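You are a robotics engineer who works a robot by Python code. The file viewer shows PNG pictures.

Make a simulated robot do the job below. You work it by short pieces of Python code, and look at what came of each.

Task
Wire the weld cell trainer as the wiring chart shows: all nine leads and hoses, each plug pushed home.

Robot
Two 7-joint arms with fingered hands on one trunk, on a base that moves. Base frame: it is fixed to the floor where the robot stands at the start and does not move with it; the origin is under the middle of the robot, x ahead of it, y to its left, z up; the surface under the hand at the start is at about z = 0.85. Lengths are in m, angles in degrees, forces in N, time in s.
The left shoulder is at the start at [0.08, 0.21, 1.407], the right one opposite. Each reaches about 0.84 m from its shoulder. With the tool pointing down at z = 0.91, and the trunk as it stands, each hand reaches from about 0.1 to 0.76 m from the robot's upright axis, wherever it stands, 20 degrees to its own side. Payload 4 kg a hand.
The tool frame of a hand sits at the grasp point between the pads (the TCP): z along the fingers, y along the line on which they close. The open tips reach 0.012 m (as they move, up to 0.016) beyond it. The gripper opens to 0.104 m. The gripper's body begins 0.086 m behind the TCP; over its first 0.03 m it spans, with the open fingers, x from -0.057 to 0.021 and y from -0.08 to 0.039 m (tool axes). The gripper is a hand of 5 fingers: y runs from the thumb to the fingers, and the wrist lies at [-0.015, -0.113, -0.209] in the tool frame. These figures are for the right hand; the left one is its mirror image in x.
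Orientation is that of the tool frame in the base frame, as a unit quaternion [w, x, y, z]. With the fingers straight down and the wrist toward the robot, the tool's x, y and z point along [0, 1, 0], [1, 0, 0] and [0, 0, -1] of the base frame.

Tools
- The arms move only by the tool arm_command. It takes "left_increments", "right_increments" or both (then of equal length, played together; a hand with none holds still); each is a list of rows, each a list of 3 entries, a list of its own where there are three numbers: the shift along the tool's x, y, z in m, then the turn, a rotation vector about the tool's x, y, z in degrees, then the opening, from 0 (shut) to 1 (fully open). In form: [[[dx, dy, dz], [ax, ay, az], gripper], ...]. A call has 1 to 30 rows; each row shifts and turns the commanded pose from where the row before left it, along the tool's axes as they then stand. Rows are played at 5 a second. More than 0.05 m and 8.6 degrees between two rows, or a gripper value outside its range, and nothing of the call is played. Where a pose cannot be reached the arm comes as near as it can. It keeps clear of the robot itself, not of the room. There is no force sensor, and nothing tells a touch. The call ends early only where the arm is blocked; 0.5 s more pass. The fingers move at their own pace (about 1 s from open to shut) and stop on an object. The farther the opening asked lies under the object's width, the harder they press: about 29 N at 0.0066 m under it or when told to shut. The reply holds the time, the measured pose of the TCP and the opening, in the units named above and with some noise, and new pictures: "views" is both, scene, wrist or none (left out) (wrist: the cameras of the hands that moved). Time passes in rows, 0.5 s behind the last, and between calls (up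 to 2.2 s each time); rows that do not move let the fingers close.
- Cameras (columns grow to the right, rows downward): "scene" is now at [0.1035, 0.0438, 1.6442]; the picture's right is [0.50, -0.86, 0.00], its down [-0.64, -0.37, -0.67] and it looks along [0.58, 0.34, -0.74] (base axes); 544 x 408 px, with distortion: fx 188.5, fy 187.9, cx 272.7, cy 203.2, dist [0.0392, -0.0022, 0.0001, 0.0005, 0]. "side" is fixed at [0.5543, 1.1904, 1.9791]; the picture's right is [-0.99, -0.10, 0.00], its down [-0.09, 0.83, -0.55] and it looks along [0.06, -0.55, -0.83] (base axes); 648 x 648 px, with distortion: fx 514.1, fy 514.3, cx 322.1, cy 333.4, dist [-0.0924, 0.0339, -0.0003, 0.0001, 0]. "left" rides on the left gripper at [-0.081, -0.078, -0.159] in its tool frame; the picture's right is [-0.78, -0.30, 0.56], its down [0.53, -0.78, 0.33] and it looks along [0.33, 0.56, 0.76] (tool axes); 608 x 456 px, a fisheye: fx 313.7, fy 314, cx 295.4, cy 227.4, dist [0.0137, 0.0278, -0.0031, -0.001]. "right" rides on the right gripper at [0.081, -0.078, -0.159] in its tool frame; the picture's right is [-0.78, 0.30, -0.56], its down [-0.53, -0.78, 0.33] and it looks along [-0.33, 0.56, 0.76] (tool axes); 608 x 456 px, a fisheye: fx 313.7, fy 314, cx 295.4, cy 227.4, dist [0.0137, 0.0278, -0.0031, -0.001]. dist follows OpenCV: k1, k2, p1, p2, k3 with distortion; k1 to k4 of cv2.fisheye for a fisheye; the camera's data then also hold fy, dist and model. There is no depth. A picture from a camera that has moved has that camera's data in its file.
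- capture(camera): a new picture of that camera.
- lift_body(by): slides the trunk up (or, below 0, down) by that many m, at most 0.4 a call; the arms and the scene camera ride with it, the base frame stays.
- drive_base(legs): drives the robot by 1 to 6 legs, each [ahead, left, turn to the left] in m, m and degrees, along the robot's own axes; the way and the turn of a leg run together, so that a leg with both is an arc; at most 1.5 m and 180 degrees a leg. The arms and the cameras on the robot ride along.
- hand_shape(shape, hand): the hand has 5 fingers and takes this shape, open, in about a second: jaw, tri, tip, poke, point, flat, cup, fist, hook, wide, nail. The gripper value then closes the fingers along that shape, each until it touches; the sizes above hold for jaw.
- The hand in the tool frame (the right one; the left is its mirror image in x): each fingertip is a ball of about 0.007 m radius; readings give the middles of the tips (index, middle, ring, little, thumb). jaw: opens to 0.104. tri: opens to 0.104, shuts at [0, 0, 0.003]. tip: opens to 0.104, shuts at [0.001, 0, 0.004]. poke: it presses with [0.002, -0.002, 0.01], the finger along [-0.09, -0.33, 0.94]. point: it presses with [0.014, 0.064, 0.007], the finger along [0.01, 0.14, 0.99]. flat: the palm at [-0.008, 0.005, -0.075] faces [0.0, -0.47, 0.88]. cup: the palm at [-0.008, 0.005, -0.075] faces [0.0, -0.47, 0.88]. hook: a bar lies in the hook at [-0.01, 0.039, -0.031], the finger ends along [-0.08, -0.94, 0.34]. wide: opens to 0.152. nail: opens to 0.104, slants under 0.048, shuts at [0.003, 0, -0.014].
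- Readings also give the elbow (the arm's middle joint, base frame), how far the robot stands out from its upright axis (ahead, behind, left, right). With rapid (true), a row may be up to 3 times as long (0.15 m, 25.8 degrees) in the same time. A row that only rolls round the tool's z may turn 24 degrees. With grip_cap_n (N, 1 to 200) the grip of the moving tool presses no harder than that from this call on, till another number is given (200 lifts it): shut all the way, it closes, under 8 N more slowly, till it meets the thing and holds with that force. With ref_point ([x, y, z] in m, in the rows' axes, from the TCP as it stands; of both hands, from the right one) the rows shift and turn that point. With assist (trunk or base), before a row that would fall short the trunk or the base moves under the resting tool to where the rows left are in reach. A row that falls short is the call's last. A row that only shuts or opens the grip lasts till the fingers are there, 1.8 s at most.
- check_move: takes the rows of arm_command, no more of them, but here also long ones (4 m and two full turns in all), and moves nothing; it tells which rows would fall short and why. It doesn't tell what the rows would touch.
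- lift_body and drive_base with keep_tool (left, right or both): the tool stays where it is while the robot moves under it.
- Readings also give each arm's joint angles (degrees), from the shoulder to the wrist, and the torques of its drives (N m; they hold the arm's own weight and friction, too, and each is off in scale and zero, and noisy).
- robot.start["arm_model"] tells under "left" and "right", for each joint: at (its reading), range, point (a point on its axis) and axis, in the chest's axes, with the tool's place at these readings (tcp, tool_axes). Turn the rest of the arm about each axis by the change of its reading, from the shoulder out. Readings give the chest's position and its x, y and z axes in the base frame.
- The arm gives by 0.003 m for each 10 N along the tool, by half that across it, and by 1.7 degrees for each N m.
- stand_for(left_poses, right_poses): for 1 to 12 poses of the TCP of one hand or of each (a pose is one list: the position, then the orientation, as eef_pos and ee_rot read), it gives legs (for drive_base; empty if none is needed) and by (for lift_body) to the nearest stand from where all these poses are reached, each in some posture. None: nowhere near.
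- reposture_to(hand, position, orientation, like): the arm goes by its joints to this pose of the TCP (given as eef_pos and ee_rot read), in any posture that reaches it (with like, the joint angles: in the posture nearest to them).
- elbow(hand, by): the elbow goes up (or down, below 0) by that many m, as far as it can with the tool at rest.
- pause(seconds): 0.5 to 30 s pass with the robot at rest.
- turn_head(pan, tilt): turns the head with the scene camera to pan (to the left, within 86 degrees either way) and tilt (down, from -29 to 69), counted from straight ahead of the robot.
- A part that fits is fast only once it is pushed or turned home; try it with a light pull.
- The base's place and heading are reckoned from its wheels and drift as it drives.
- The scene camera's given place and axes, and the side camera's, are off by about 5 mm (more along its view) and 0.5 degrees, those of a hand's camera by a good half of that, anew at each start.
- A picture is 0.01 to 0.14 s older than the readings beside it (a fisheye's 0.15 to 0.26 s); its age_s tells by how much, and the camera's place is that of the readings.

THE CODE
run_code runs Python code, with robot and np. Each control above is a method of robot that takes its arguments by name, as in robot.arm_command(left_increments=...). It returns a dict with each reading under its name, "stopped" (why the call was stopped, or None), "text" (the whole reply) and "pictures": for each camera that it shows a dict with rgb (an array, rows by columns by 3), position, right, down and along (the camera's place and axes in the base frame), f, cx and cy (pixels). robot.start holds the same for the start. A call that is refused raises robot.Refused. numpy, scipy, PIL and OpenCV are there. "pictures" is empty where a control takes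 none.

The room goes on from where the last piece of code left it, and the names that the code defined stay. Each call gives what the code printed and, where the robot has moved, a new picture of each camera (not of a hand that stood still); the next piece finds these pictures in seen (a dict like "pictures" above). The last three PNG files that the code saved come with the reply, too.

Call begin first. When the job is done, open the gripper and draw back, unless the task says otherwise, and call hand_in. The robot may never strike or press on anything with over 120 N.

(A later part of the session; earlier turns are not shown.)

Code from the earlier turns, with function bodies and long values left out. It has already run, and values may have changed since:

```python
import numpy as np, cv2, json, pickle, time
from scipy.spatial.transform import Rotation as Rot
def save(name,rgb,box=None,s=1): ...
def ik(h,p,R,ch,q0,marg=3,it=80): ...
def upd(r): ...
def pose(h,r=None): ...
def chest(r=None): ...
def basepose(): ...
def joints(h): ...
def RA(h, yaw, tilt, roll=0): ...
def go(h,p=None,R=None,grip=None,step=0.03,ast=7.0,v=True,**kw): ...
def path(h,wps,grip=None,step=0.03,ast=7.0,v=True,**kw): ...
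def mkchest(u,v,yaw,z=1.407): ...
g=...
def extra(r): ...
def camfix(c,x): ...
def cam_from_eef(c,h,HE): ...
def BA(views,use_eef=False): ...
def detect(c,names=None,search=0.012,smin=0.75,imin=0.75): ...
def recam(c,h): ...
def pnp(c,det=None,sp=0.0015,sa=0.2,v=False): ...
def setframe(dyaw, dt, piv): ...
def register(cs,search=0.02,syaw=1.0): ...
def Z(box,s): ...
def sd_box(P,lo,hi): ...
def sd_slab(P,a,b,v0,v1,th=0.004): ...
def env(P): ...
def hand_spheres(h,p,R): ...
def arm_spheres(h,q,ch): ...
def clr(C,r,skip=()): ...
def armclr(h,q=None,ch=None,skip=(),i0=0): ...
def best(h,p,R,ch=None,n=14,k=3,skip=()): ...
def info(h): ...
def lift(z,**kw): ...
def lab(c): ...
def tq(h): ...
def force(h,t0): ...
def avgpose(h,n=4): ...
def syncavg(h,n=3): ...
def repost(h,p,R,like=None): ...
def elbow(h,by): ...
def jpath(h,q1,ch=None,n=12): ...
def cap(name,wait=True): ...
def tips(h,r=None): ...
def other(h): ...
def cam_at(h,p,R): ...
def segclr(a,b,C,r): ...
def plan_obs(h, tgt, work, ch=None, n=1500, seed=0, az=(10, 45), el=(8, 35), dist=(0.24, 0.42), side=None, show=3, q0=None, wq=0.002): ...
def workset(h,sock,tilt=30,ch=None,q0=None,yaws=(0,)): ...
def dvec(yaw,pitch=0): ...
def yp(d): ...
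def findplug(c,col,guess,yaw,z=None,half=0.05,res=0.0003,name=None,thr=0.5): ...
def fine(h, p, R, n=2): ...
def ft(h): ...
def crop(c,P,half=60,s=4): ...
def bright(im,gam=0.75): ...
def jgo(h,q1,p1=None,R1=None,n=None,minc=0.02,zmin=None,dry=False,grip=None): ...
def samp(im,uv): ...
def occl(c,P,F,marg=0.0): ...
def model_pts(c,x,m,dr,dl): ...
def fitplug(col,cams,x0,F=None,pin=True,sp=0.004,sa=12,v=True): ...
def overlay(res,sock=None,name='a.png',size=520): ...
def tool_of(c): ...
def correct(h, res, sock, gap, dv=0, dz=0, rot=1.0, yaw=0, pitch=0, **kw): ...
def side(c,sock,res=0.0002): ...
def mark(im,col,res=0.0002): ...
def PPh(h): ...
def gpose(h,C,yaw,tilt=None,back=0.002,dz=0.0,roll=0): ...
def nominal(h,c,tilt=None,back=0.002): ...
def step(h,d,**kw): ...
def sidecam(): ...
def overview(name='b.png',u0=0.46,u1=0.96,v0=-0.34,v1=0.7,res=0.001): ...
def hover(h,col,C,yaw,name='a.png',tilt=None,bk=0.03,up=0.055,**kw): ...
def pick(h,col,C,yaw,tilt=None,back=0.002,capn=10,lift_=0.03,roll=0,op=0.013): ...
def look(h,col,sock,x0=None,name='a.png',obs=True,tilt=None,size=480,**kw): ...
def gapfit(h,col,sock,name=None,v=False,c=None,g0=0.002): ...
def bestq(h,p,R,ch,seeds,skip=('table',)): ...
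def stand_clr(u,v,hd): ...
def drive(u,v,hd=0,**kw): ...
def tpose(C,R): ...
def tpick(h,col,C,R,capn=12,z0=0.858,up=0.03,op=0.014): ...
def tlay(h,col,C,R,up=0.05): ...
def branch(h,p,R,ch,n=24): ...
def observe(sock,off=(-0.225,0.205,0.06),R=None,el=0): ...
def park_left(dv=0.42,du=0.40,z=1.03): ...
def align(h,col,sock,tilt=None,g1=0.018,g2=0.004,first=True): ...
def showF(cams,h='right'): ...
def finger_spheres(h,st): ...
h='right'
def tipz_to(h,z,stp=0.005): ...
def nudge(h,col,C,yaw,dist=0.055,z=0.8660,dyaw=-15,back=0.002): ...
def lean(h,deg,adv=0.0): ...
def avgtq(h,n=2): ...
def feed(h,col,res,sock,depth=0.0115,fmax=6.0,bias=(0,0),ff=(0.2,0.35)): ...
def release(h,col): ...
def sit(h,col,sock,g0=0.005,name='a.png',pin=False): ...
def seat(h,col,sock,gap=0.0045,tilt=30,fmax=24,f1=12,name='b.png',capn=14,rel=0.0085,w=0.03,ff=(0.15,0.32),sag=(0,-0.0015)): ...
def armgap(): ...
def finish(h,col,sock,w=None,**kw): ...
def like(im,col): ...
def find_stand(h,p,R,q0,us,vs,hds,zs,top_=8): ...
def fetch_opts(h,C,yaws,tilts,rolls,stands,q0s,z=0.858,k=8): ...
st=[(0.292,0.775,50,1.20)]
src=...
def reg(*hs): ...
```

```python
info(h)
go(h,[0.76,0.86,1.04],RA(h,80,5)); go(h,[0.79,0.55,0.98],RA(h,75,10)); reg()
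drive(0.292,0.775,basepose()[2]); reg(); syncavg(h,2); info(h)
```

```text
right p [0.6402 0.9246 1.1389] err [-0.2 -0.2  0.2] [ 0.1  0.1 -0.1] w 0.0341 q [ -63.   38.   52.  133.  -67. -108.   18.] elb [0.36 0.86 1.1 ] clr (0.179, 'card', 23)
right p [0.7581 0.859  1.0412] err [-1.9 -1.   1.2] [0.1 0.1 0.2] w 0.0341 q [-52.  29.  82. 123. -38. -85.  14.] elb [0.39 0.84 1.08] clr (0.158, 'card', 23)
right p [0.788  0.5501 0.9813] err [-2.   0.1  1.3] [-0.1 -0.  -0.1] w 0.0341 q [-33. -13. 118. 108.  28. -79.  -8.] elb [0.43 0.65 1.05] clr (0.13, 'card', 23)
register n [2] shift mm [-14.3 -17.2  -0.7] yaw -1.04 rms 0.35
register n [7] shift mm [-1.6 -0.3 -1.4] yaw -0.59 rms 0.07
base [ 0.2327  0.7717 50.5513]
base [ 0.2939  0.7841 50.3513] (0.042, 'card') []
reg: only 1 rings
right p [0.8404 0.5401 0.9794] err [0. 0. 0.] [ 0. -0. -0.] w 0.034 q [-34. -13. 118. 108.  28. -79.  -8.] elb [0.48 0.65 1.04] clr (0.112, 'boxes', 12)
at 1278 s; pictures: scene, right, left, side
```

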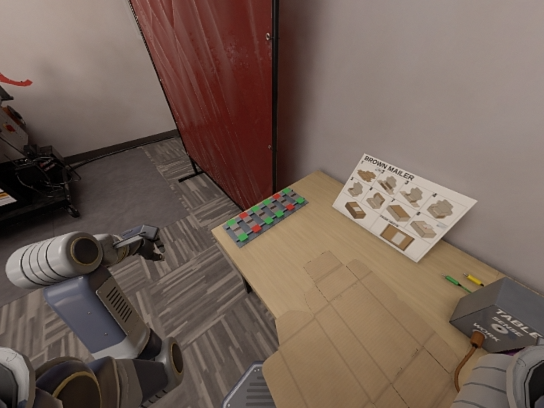

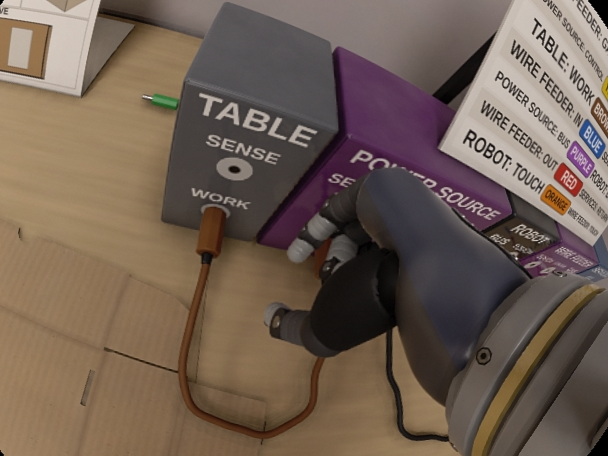

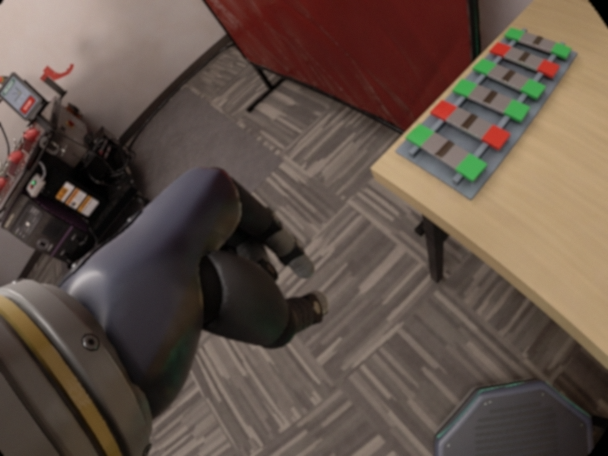

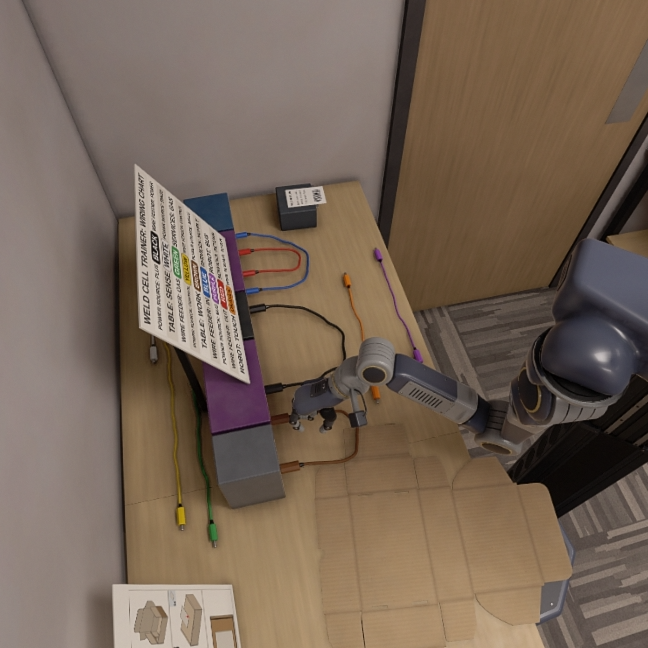

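```python
go(h,[0.785,0.52,0.98],RA(h,70,10),v=False); reg(); syncavg(h,2)
Rg=RA(h,90,-20)
go(h,[0.86,0.70,1.12],Rg); lift(1.21); info(h)
def trace(h,wps,q=None,ch=None,n=4,skip=('table',)):
    q=joints(h) if q is None else q; ch=ch or chest(); p0,R0=g.cmd[h]; worst=(9,)
    for p,R in wps:
        for t in np.linspace(0,1,n+1)[1:]:
            pp=p0+(np.array(p)-p0)*t; RR=R0@Rot.from_rotvec(Rot.from_matrix(R0.T@R).as_rotvec()*t).as_matrix()
            q,e=ik(h,pp,RR,ch,q); C,r=arm_spheres(h,q,ch); c_=clr(np.vstack([C,pp]),np.r_[r,0.02],skip); worst=min(worst,c_)
        print('  ',np.round(p,3),q.round(0),round(e,4),c_); p0,R0=np.array(p,float),R
    return worst
print(trace(h,[([1.0,0.69,1.0],Rg),([1.083,0.675,0.93],Rg),([1.083,0.672,0.862],Rg)]))
```

```text
register n [8] shift mm [-1.4 -1.2  0.3] yaw -0.23 rms 0.08
register n [8] shift mm [-0.  0.  0.] yaw 0.0 rms 0.08
base [ 0.2944  0.7854 50.2227]
right p [0.8617 0.7012 1.1199] err [ 1.7  1.2 -0.1] [ 0.4 -0.   0.1] w 0.034 q [ -88.  -44.  116.  124.   10. -115.   26.] elb [0.64 0.56 1.12] clr (0.205, 'table', 23)
chest [0.2936 0.7818 1.2097] []
right p [0.8624 0.7014 0.9907] err [0. 0. 0.] [0. 0. 0.] w 0.034 q [ -88.  -44.  116.  124.   10. -115.   26.] elb [0.65 0.56 0.99] clr (0.076, 'table', 23)
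   [1.   0.69 1.  ] [-99. -58. 125.  93.  16. -99.  22.] 0.0 (0.032, 'boxes', 8)
   [1.083 0.675 0.93 ] [-104.  -59.  122.   69.   15.  -79.   21.] 0.0 (0.033, 'boxes', 11)
   [1.083 0.672 0.862] [-104.  -53.  119.   64.   11.  -70.   24.] 0.0 (0.015, 'boxes', 27)
(0.015, 'boxes', 27)
at 1285 s; pictures: scene, right, left, side
```

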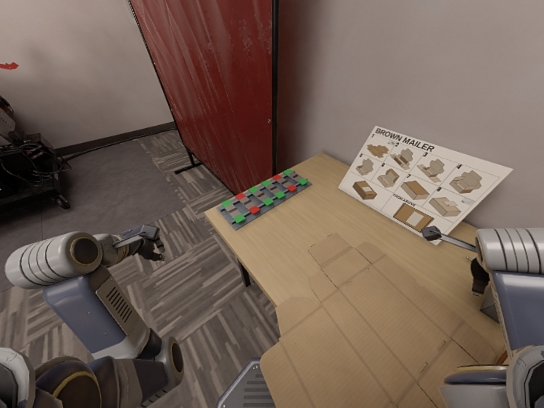

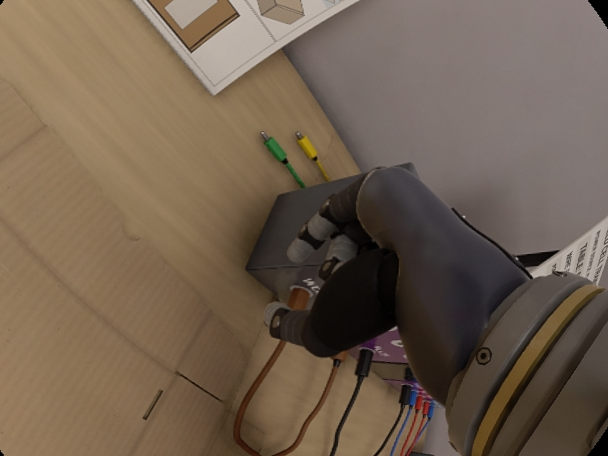

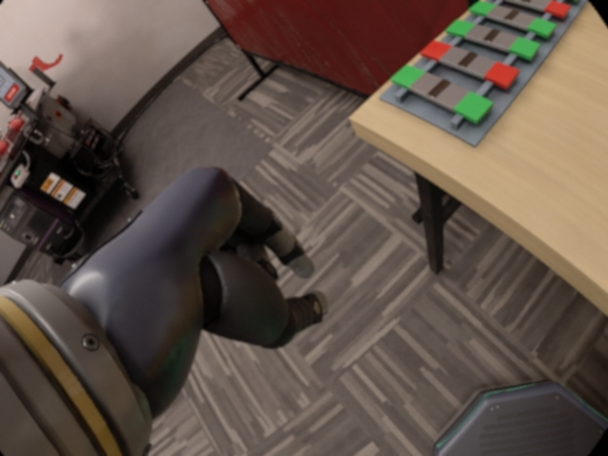

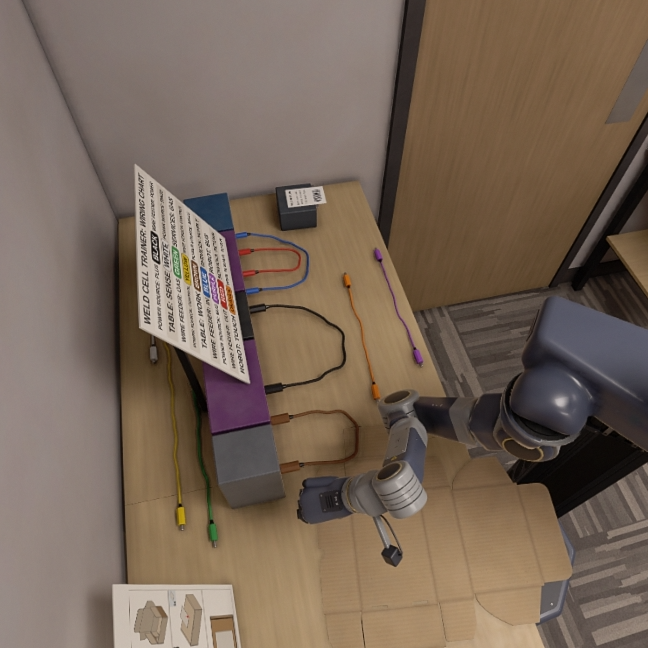

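```python
lift(1.36); p,R=pose(h)
q1,e=ik(h,p,R,chest(),[50,30,-5,122,-20,-115,0],marg=3); print(q1.round(0),e,joints(h).round(0))
jpath(h,q1,n=9)
```

```text
chest [0.2931 0.7817 1.3597] []
[  48.   25.  -10.  123.  -21. -112.   -7.] 3.847954875571742e-05 [ -88.  -44.  116.  124.   10. -115.   26.]
   [0.86 0.7  1.14] [0.65 0.56 1.14] (0.14, 'boxes', 0)
   [0.81 0.66 1.07] [0.58 0.55 1.11] (0.089, 'boxes', 0)
   [0.75 0.65 1.02] [0.52 0.57 1.09] (0.113, 'boxes', 1)
   [0.71 0.68 0.99] [0.48 0.6  1.08] (0.133, 'table', 0)
   [0.7  0.72 0.98] [0.47 0.65 1.07] (0.127, 'table', 0)
   [0.72 0.75 1.  ] [0.48 0.69 1.06] (0.142, 'card', 23)
   [0.77 0.76 1.03] [0.52 0.72 1.06] (0.142, 'card', 23)
   [0.82 0.75 1.08] [0.56 0.73 1.07] (0.139, 'boxes', 7)
   [0.86 0.7  1.14] [0.61 0.71 1.08] (0.141, 'boxes', 0)
at 1288 s; pictures: scene, right, left, side
```

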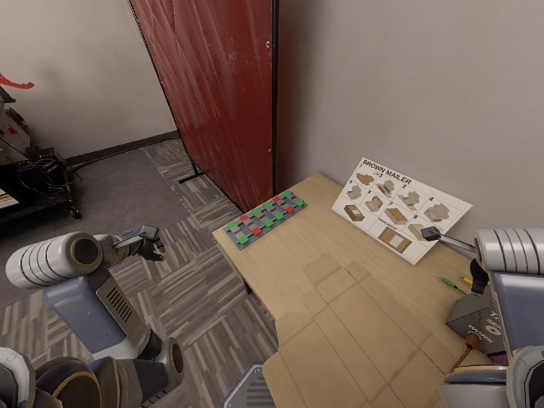

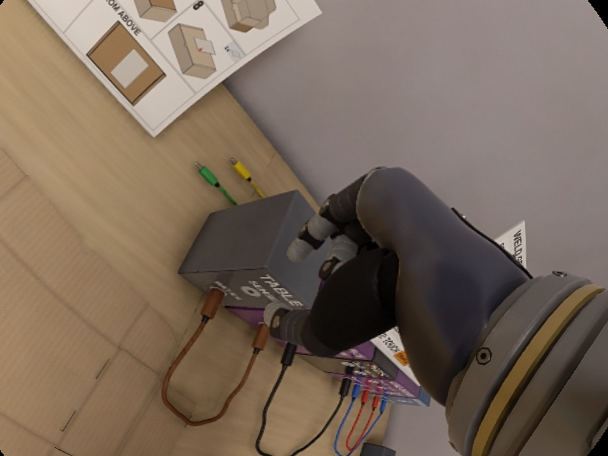

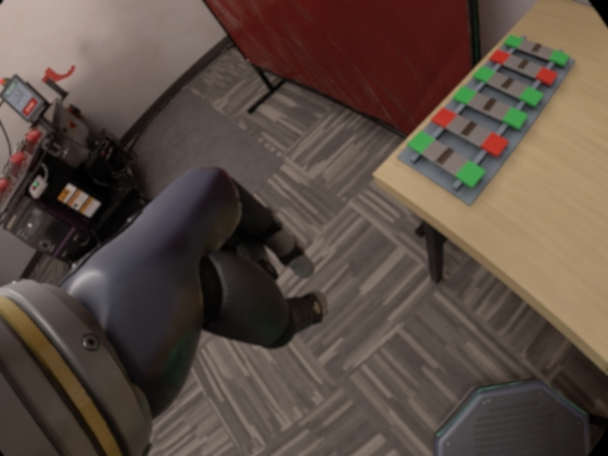

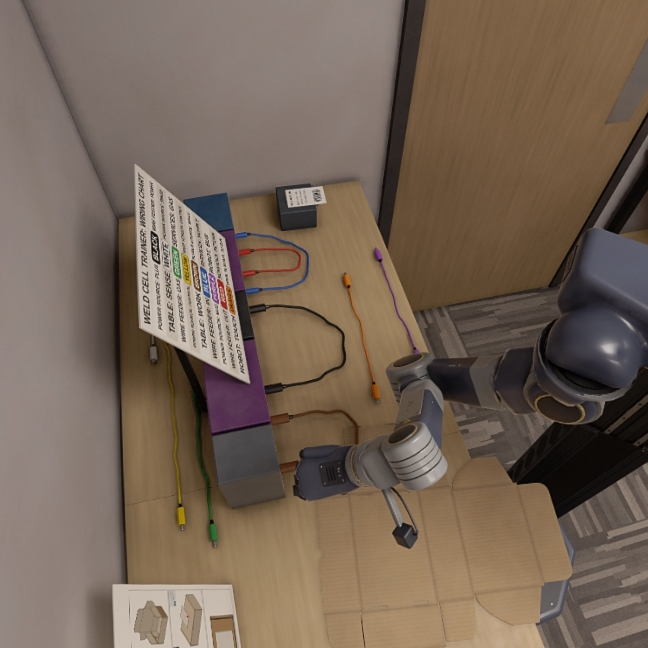

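```python
go(h,[0.82,0.75,1.10],RA(h,90,-10))
p,R=g.cmd[h]; q1,e=ik(h,p,R,chest(),[40,20,-5,122,-20,-105,0],marg=3); print(q1.round(0),e)
try: repost(h,p,R,like=q1)
except robot.Refused as ex: print('refused',ex)
```

```text
right p [0.8178 0.749  1.0999] err [-2.2 -1.  -0.1] [0.  0.3 0. ] w 0.034 q [ -83.  -31.  106.  131.    4. -111.   32.] elb [0.59 0.59 1.1 ] clr (0.183, 'card', 23)
[  37.   12.   -6.  130.  -19. -107.    4.] 7.6322591400782e-05
[]
right p [0.82   0.7496 1.1005] err [-0.  -0.4  0.5] [0.1 0.2 0. ] w 0.034 q [  36.   11.   -3.  130.  -18. -107.    3.] elb [0.54 0.72 1.06] clr (0.143, 'card', 23)
at 1294 s; pictures: scene, right, side
```

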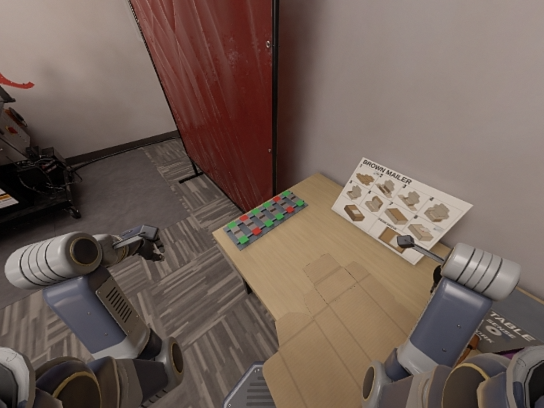

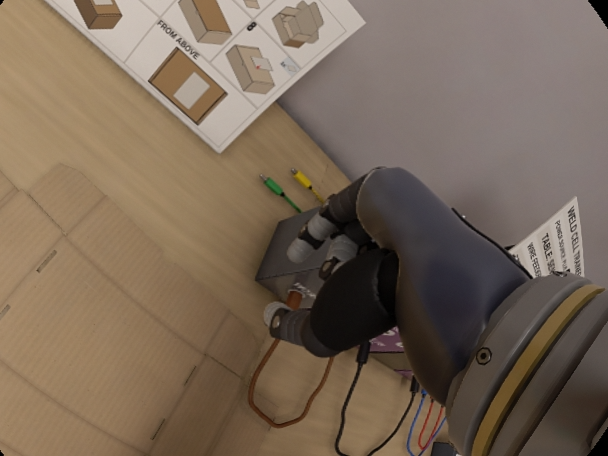

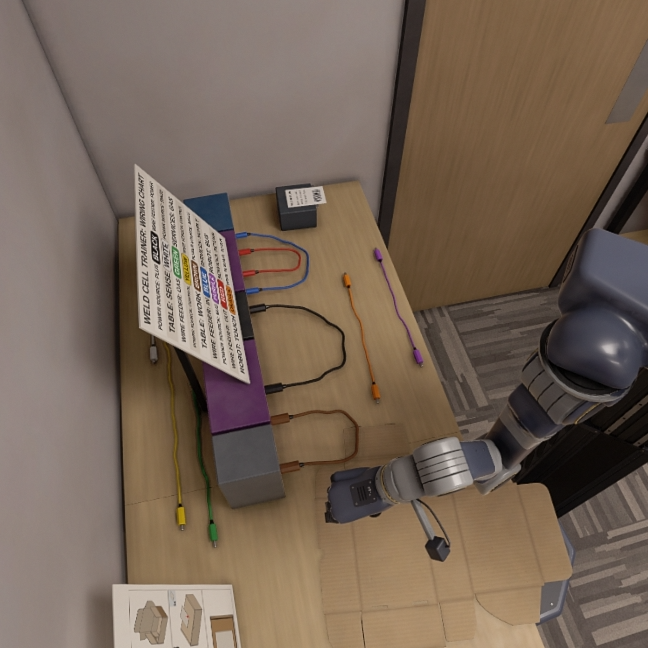

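```python
go(h,[0.90,0.72,1.14],Rg,v=False); lift(1.22); syncavg(h,2)
wps=[([1.0,0.70,0.99],Rg),([1.078,0.68,0.93],Rg)]
w=trace(h,wps+[([1.083,0.672,0.862],Rg)]); print(w)
assert w[0]>0.015
path(h,wps,step=0.02,grip=0.29)
c=cap(h); fp=findplug(c,'green',[1.083,0.672],90,name='a.png')
```

```text
chest [0.2939 0.7835 1.2211] []
   [1.   0.7  0.99] [ 44.  39.  -2.  93. -20. -95.  -7.] 0.0 (0.036, 'boxes', 8)
   [1.078 0.68  0.93 ] [ 47.  44.  -1.  70. -18. -77.  -5.] 0.0 (0.036, 'boxes', 11)
   [1.083 0.672 0.862] [ 48.  40.  -1.  63. -19. -66.  -2.] 0.0 (0.03, 'boxes', 12)
(0.025, 'boxes', 8)
right p [1.0784 0.6794 0.9304] err [ 0.4 -0.6  0.4] [-0.1  0.2 -0.1] w 0.0279 q [ 46.  44.   0.  70. -19. -77.  -5.] elb [0.7  0.72 1.  ] clr (0.037, 'boxes', 12)
green at [1.0852 0.6694 0.8574] yaw 91.3 len 40.9 wid 17.0
at 1302 s; pictures: scene, right, left, side, a.png
```

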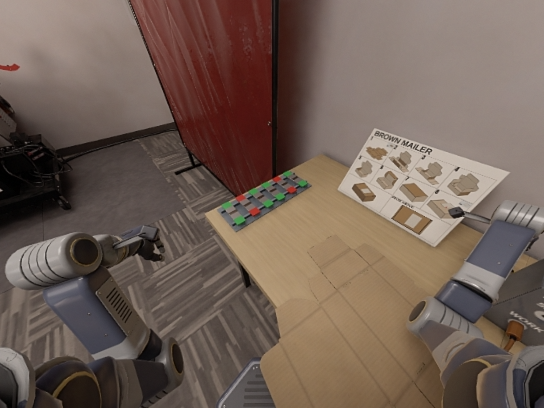

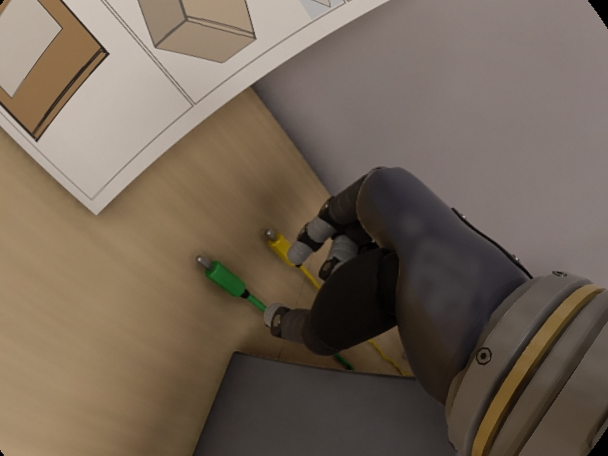

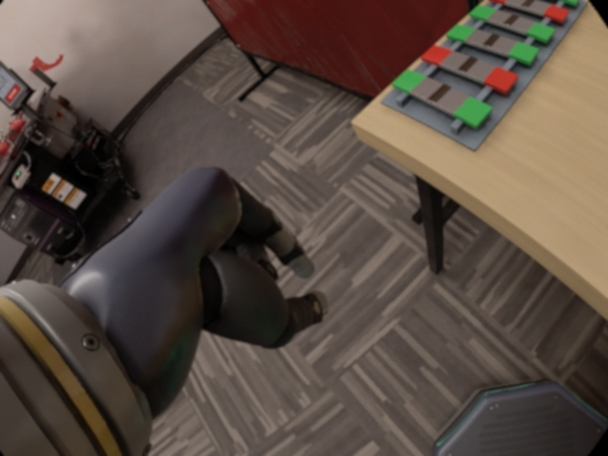

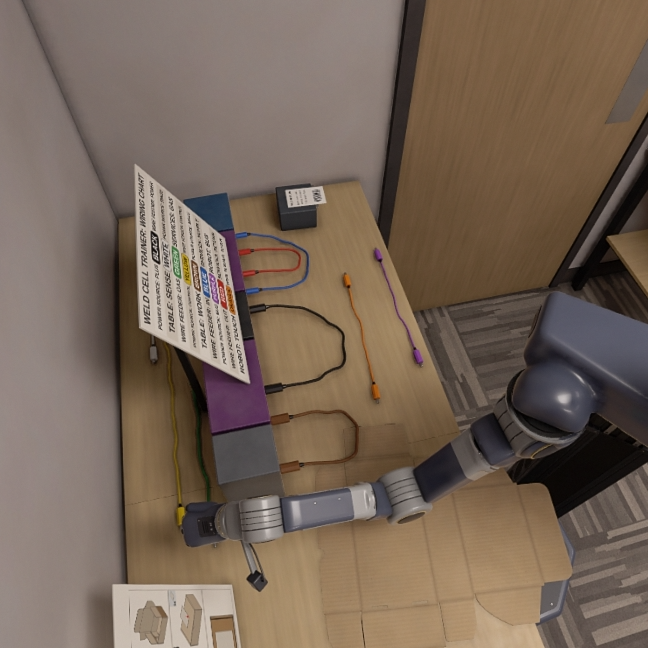

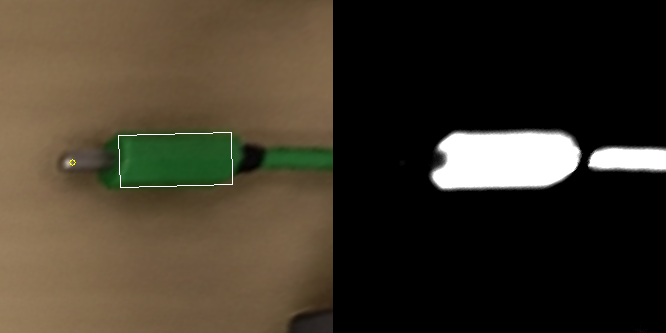

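```python
tpick(h,'green',[1.085,0.671],Rg)
assert ft(h)[0]>0.006
go(h,[1.085,0.69,1.07],Rg,step=0.015); print(ft(h))
lift(1.44); syncavg(h,2); info(h); print(ft(h))
```

```text
dz -0.001 [-0.  -0.7 -3.2] [0.8586 0.86  ]
held (0.0081, [0.0017, 0.0111, 0.0051], [0.0003, -0.0123, 0.0033])
lifted (0.0059, [0.0012, 0.0118, 0.0052], [0.0003, -0.0123, 0.0033])
Traceback (most recent call last):
  File "code159", line 2, in <module>
    assert ft(h)[0]>0.006
           ^^^^^^^^^^^^^^
AssertionError
at 1312 s; pictures: scene, right, side
```

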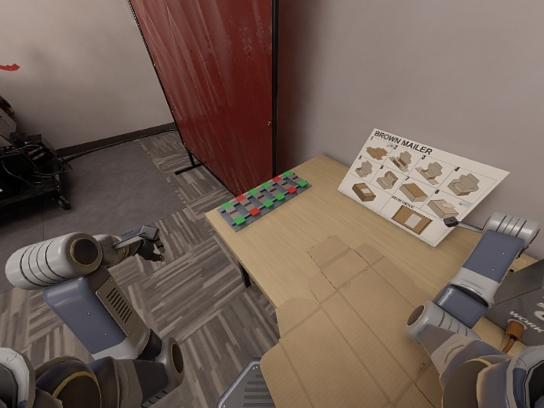

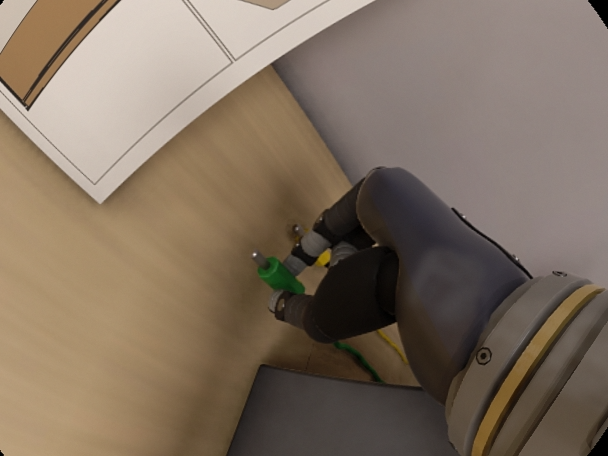

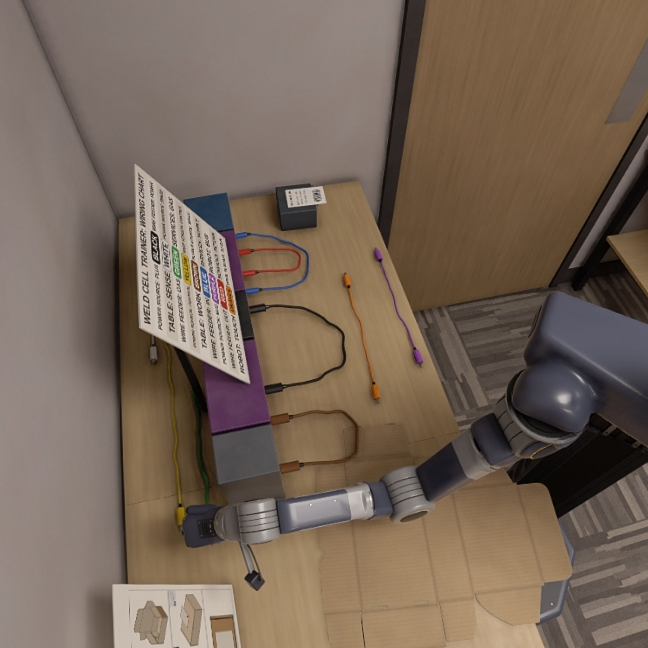

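```python
def tipd(h): f=np.array(g.st[h+'_fingertips']); return round(float(np.linalg.norm(f[0]-f[4])),4)
go(h,[1.085,0.69,1.07],Rg,step=0.015); print(ft(h),tipd(h))
assert tipd(h)>0.02
lift(1.44); syncavg(h,2); info(h); print(ft(h),tipd(h))
```

```text
right p [1.0857 0.6926 1.0716] err [0.7 2.6 1.6] [-0.1  0.2  0. ] w 0.0058 q [ 46.  62.  -1.  69. -18. -94.  -9.] elb [0.76 0.73 1.06] clr (0.113, 'boxes', 24)
(0.0058, [0.0012, 0.0118, 0.0052], [0.0003, -0.0123, 0.0033]) 0.0242
chest [0.2959 0.7831 1.4403] []
right p [1.0875 0.6914 1.2924] err [-0.5  0.3  0.1] [ 0.  0. -0.] w 0.0058 q [ 46.  62.  -1.  69. -18. -94.  -9.] elb [0.76 0.72 1.28] clr (0.194, 'bwall', 12)
(0.0058, [0.0012, 0.0118, 0.0052], [0.001, -0.0132, 0.0025]) 0.0251
at 1319 s; pictures: scene, right, left, side
```

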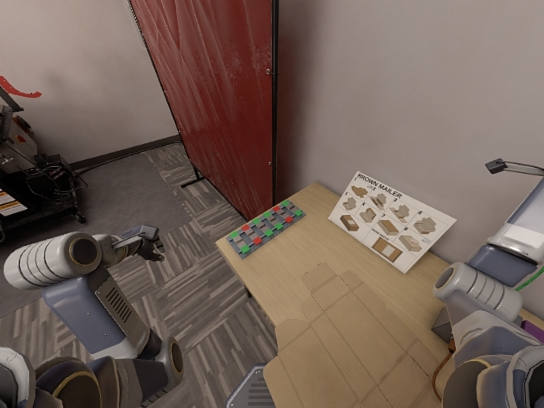

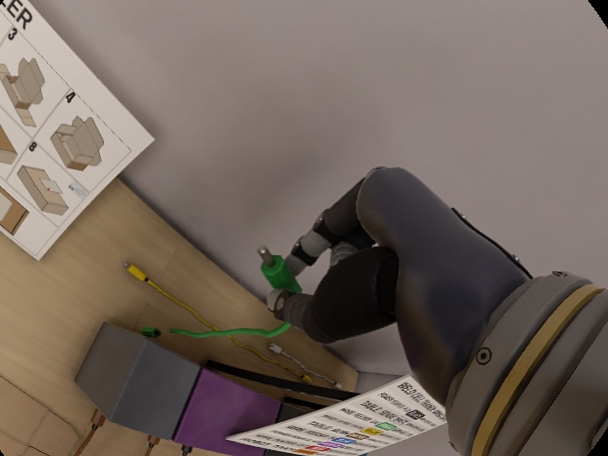

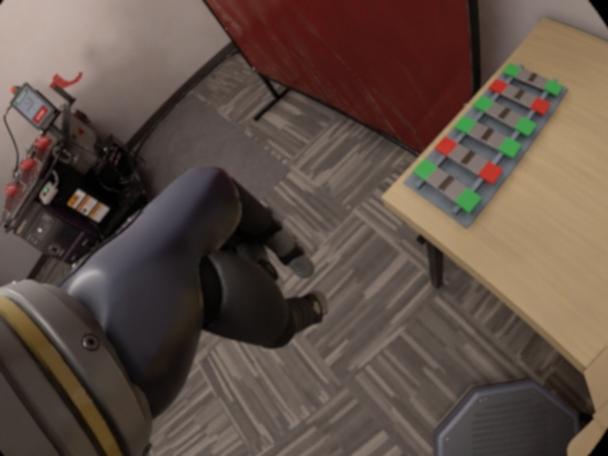

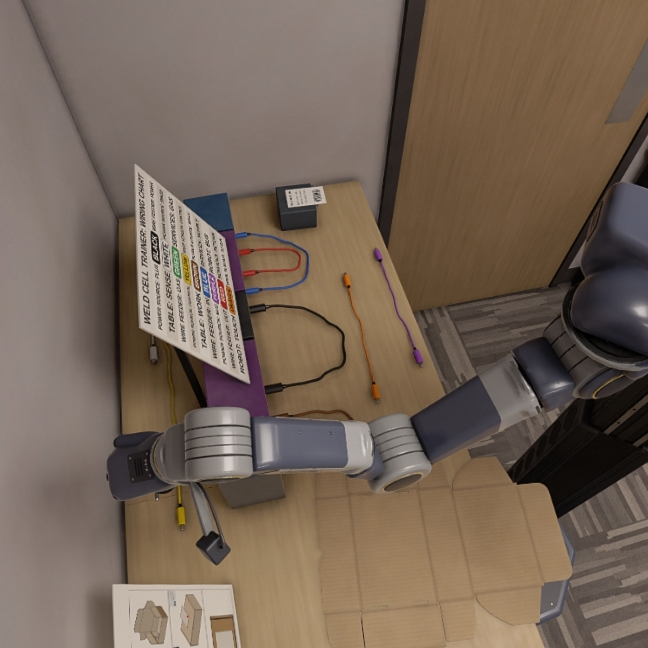

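```python
go(h,[1.08,0.765,1.31],Rg,step=0.008,v=False); upd(robot.pause(seconds=2)); c=cap(h); save('a.png',c['rgb'])
go(h,[0.86,0.78,1.32],RA(h,90,-15),step=0.012); print(tipd(h))
```

```text
right p [0.8582 0.7805 1.3203] err [-1.8  0.5  0.3] [-0.3  0.  -0. ] w 0.0077 q [  -0.   54.   28.  118.  -57. -115.  -29.] elb [0.65 0.89 1.25] clr (0.336, 'card', 23)
0.0237
at 1332 s; pictures: scene, right, side, a.png
```

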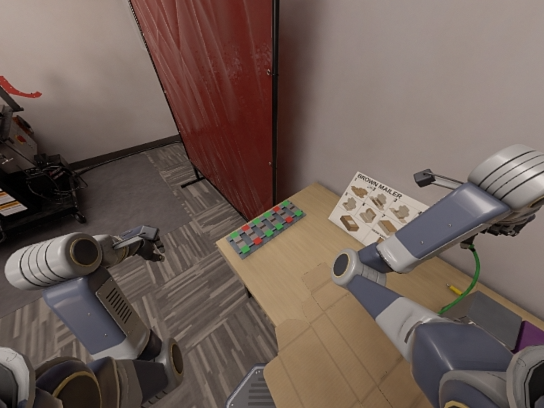

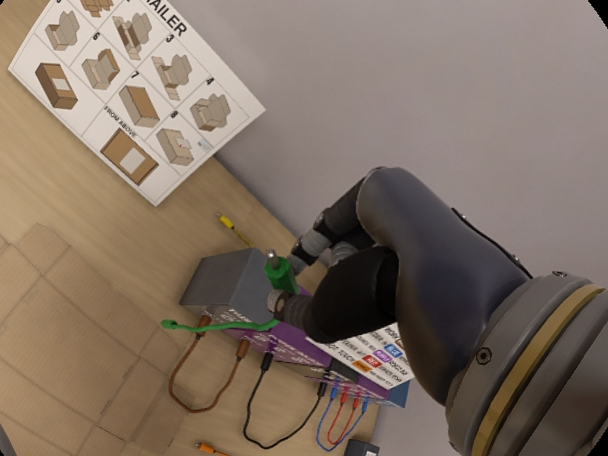

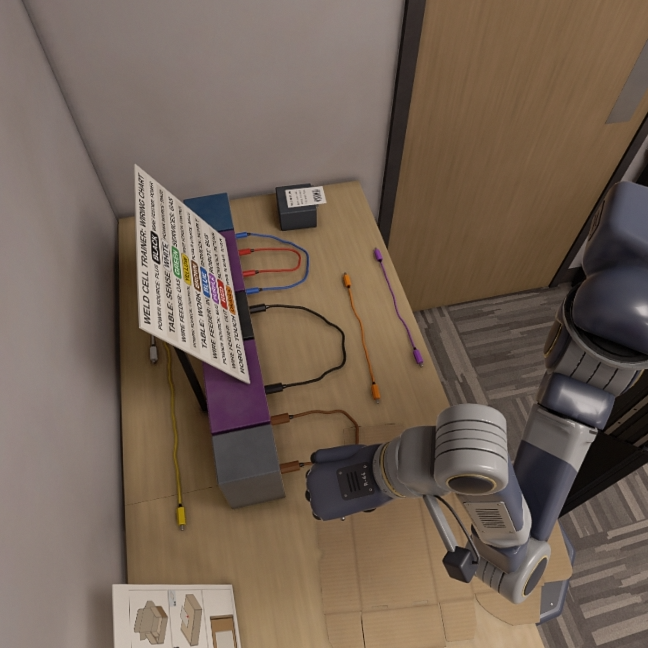

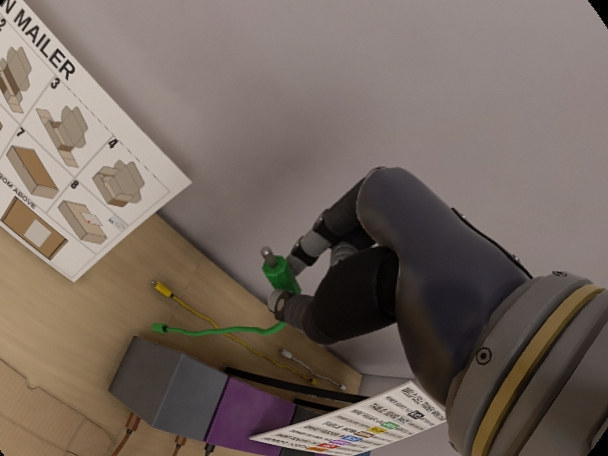

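```python
go(h,[0.88,0.78,1.33],RA(h,80,-5,12),step=0.012); print(tipd(h))
drive(0.20,0.785,basepose()[2]); drive(0.20,0.785,0); info(h); print(tipd(h))
```

```text
right p [0.8784 0.7791 1.3286] err [-1.6 -0.9 -1.4] [0.1 0.1 0.1] w 0.0076 q [   1.   70.   42.  104.  -67. -116.  -26.] elb [0.68 0.93 1.33] clr (0.377, 'bwall', 12)
0.0254
base [ 0.1957  0.778  50.1227] (0.032, 'card') []
base [ 0.2062  0.789  -1.5773] (0.115, 'card') []
right p [0.5617 0.3267 1.3305] err [0. 0. 0.] [0. 0. 0.] w 0.0074 q [   1.   70.   41.  104.  -67. -116.  -26.] elb [0.56 0.58 1.33] clr (0.406, 'boxes', 23)
0.0256
at 1339 s; pictures: scene, right, left, side
```

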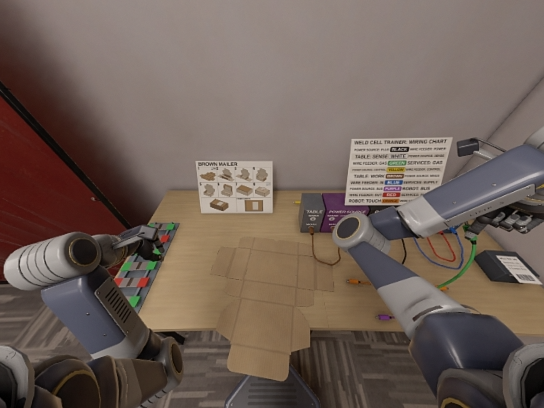

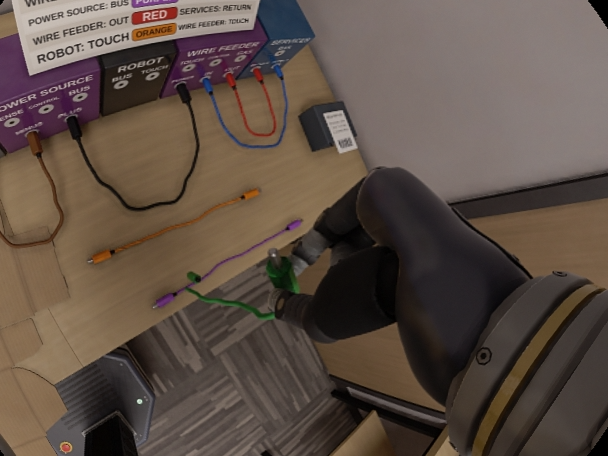

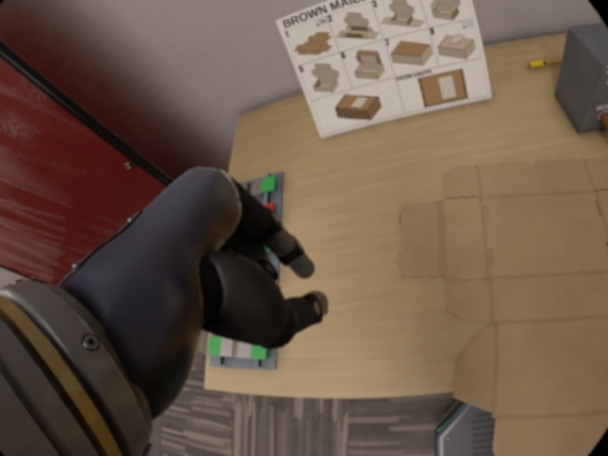

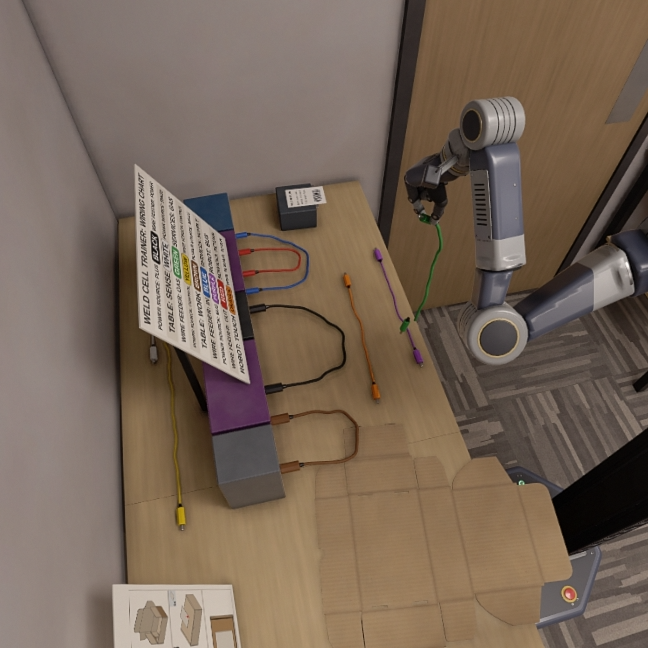

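```python
b=basepose(); Rl=RA(h,88,0,8); pl=np.array([b[0]+0.52,b[1]-0.38,1.30])
print(trace(h,[(pl,Rl)]))
go(h,pl,Rl,step=0.015,ast=4)
drive(0.07,0.25,0); upd(robot.pause(seconds=1)); reg(); syncavg(h,2); info(h); print(tipd(h))
```

```text
[0.726 0.409 1.3  ] [  -9.   74.   52.   85.  -40. -108.  -51.] 0.0001 (0.275, 'post', 1)
(0.275, 'post', 1)
right p [0.7271 0.4106 1.3012] err [0.9 1.6 1.2] [-0.1 -0.2 -0.1] w 0.0052 q [ -14.   83.   64.   86.  -52. -102.  -58.] elb [0.56 0.66 1.39] clr (0.353, 'post', 12)
base [ 0.0688  0.2534 -0.5773] (0.065, 'bench') []
register n [8] shift mm [13.9 19.3  0.6] yaw 1.3 rms 0.15
register n [8] shift mm [-0.2 -0.1  0.3] yaw 0.01 rms 0.13
base [0.0827 0.2532 0.7317]
right p [ 0.6209 -0.0972  1.3023] err [0. 0. 0.] [ 0. -0.  0.] w 0.0074 q [ -14.   83.   64.   86.  -52. -102.  -58.] elb [0.44 0.14 1.39] clr (0.146, 'rwall', 14)
0.0235
at 1354 s; pictures: scene, right, left, side
```

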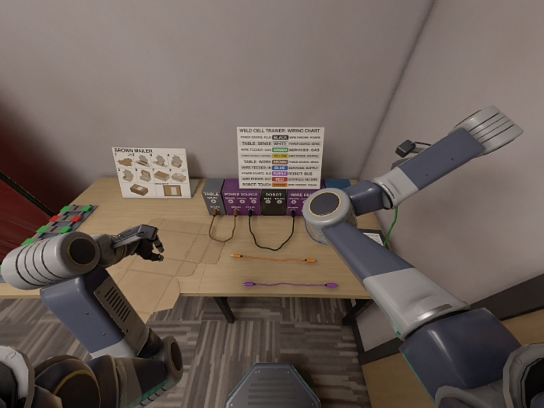

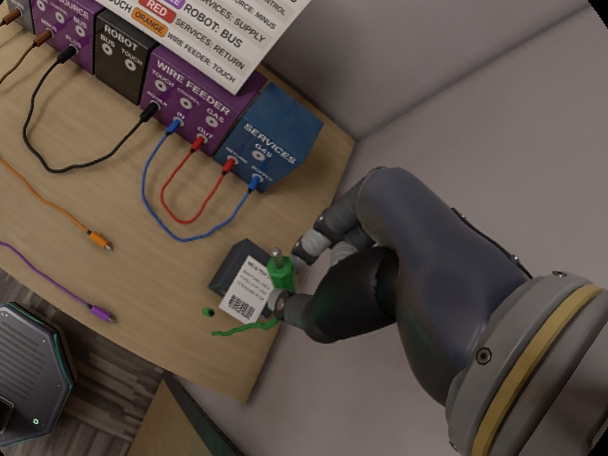

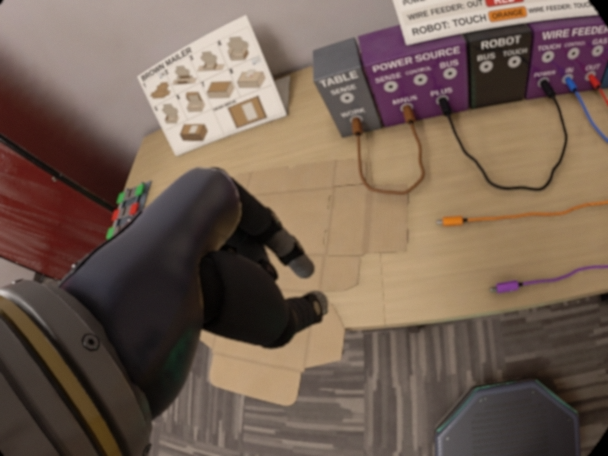

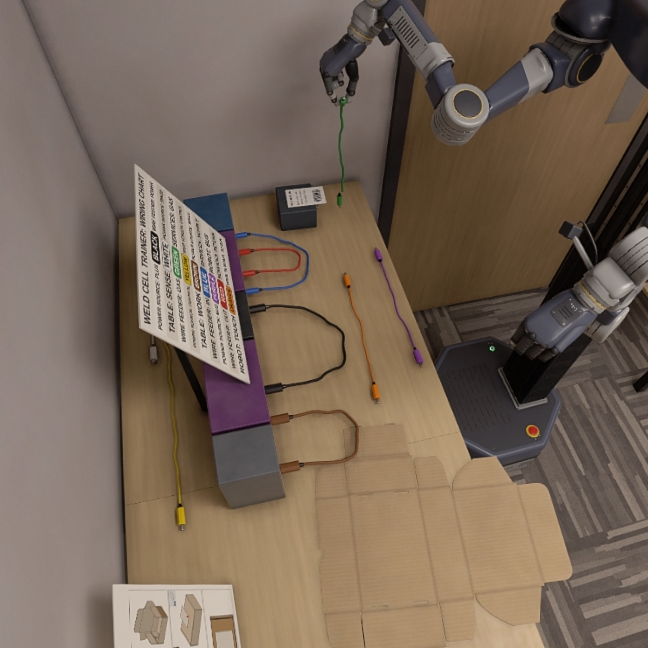

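```python
go(h,[0.585,-0.14,1.29],Rl,step=0.006,v=False); upd(robot.pause(seconds=2.5))
lift(1.385); syncavg(h,2)
wps=[]
for a in np.radians([18,30,42,54,66,76,84]):
    t=a/np.pi*2; wps.append(([0.585+0.005*t,-0.225+0.385*np.sin(a),0.858+0.378*np.cos(a)],RA(h,90,-5*t,8-8*t)))
print(trace(h,wps,n=1))
path(h,wps,step=0.015); print(tipd(h)); c=cap(h); save('a.png',c['rgb'])
```

```text
chest [0.0829 0.2587 1.3861] []
   [ 0.586 -0.106  1.217] [ -16.   78.   67.   95.  -49. -102.  -64.] 0.0 (0.145, 'rwall', 14)
   [ 0.587 -0.033  1.185] [-31.  71.  70. 103. -47. -96. -58.] 0.0 (0.221, 'rwall', 14)
   [0.587 0.033 1.139] [-46.  63.  75. 106. -43. -87. -48.] 0.0 (0.268, 'prn', 29)
   [0.588 0.086 1.08 ] [-60.  55.  82. 104. -39. -75. -38.] 0.0 (0.27, 'prn', 29)
   [0.589 0.127 1.012] [-69.  48.  90.  97. -36. -62. -29.] 0.0 (0.266, 'prn', 8)
   [0.589 0.149 0.949] [-74.  44.  95.  89. -35. -51. -23.] 0.0 (0.262, 'prn', 8)
   [0.59  0.158 0.898] [-74.  40.  97.  80. -34. -41. -19.] 0.0002 (0.262, 'prn', 8)
(0.145, 'rwall', 14)
right p [0.5865 0.1597 0.8984] err [-3.1  1.9  0.9] [0.  0.2 0.1] w 0.0076 q [-75.  42.  99.  81. -34. -41. -20.] elb [0.19 0.25 1.17] clr (0.136, 'table', 12)
0.0242
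at 1372 s; pictures: scene, right, left, side, a.png
```

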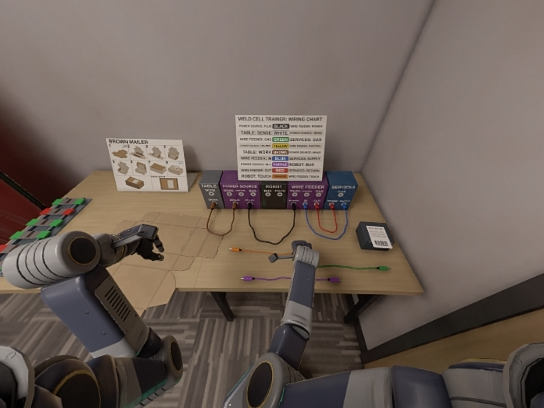

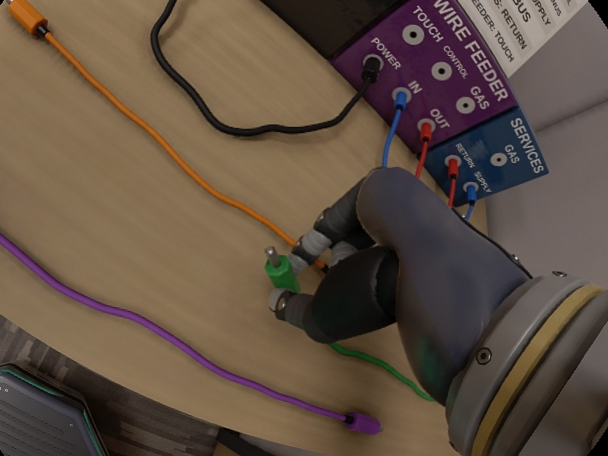

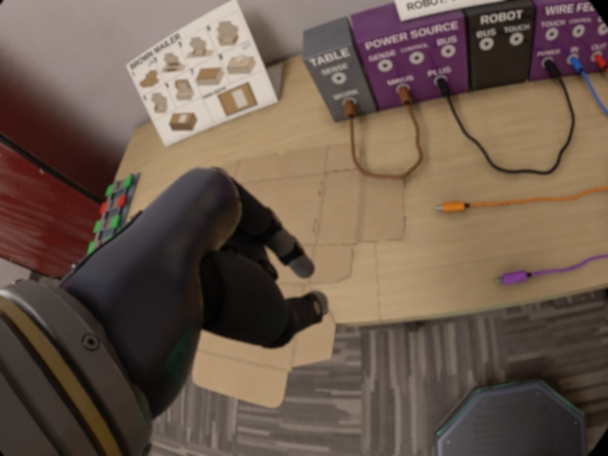

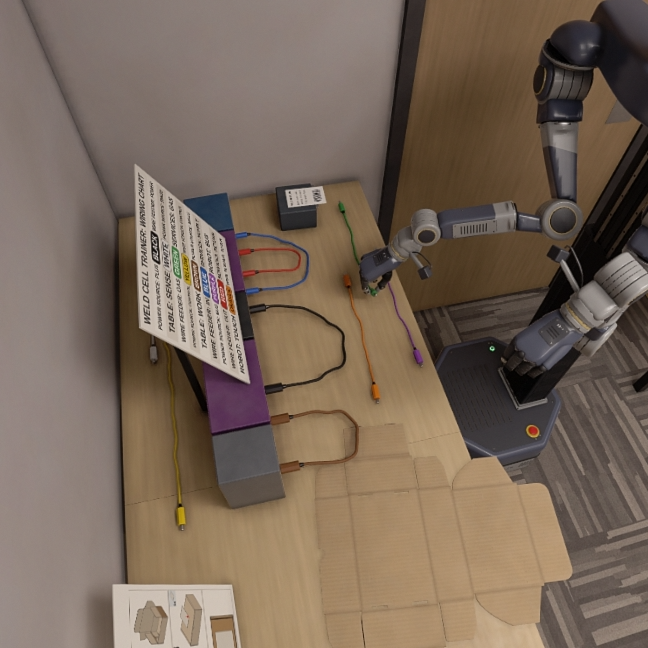

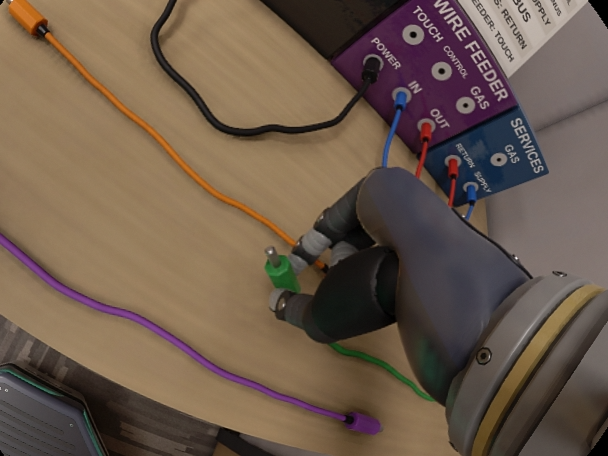

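```python
Rl=RA(h,90,-24); go(h,[0.592,0.165,0.895],Rl,step=0.01,ast=4,v=False); syncavg(h,2)
tlay(h,'green',[0.592,0.167],Rl)
go(h,[0.62,0.12,1.02],RA(h,60,10),v=False); elbow(h,-0.08)
c=overview('b.png')
```

```text
right p [0.5912 0.1678 0.8652] err [-1.1 -0.6  1.2] [-0.5 -0.1 -0.2] w 0.0079 q [-75.  42.  95.  64. -84. -34.  18.] elb [0.19 0.25 1.17] clr (0.095, 'table', 12)
lay (0.0079, [0.001, 0.0113, 0.0055], [0.0006, -0.0132, 0.0033])
right p [0.6183 0.1175 1.0211] err [-1.7 -2.5  1.1] [-0.4 -0.1 -0.1] w 0.0292 q [-68.  46.  86.  95. -43. -58.  10.] elb [0.22 0.26 1.18] clr (0.252, 'table', 12)
at 1383 s; pictures: scene, right, side, b.png
```

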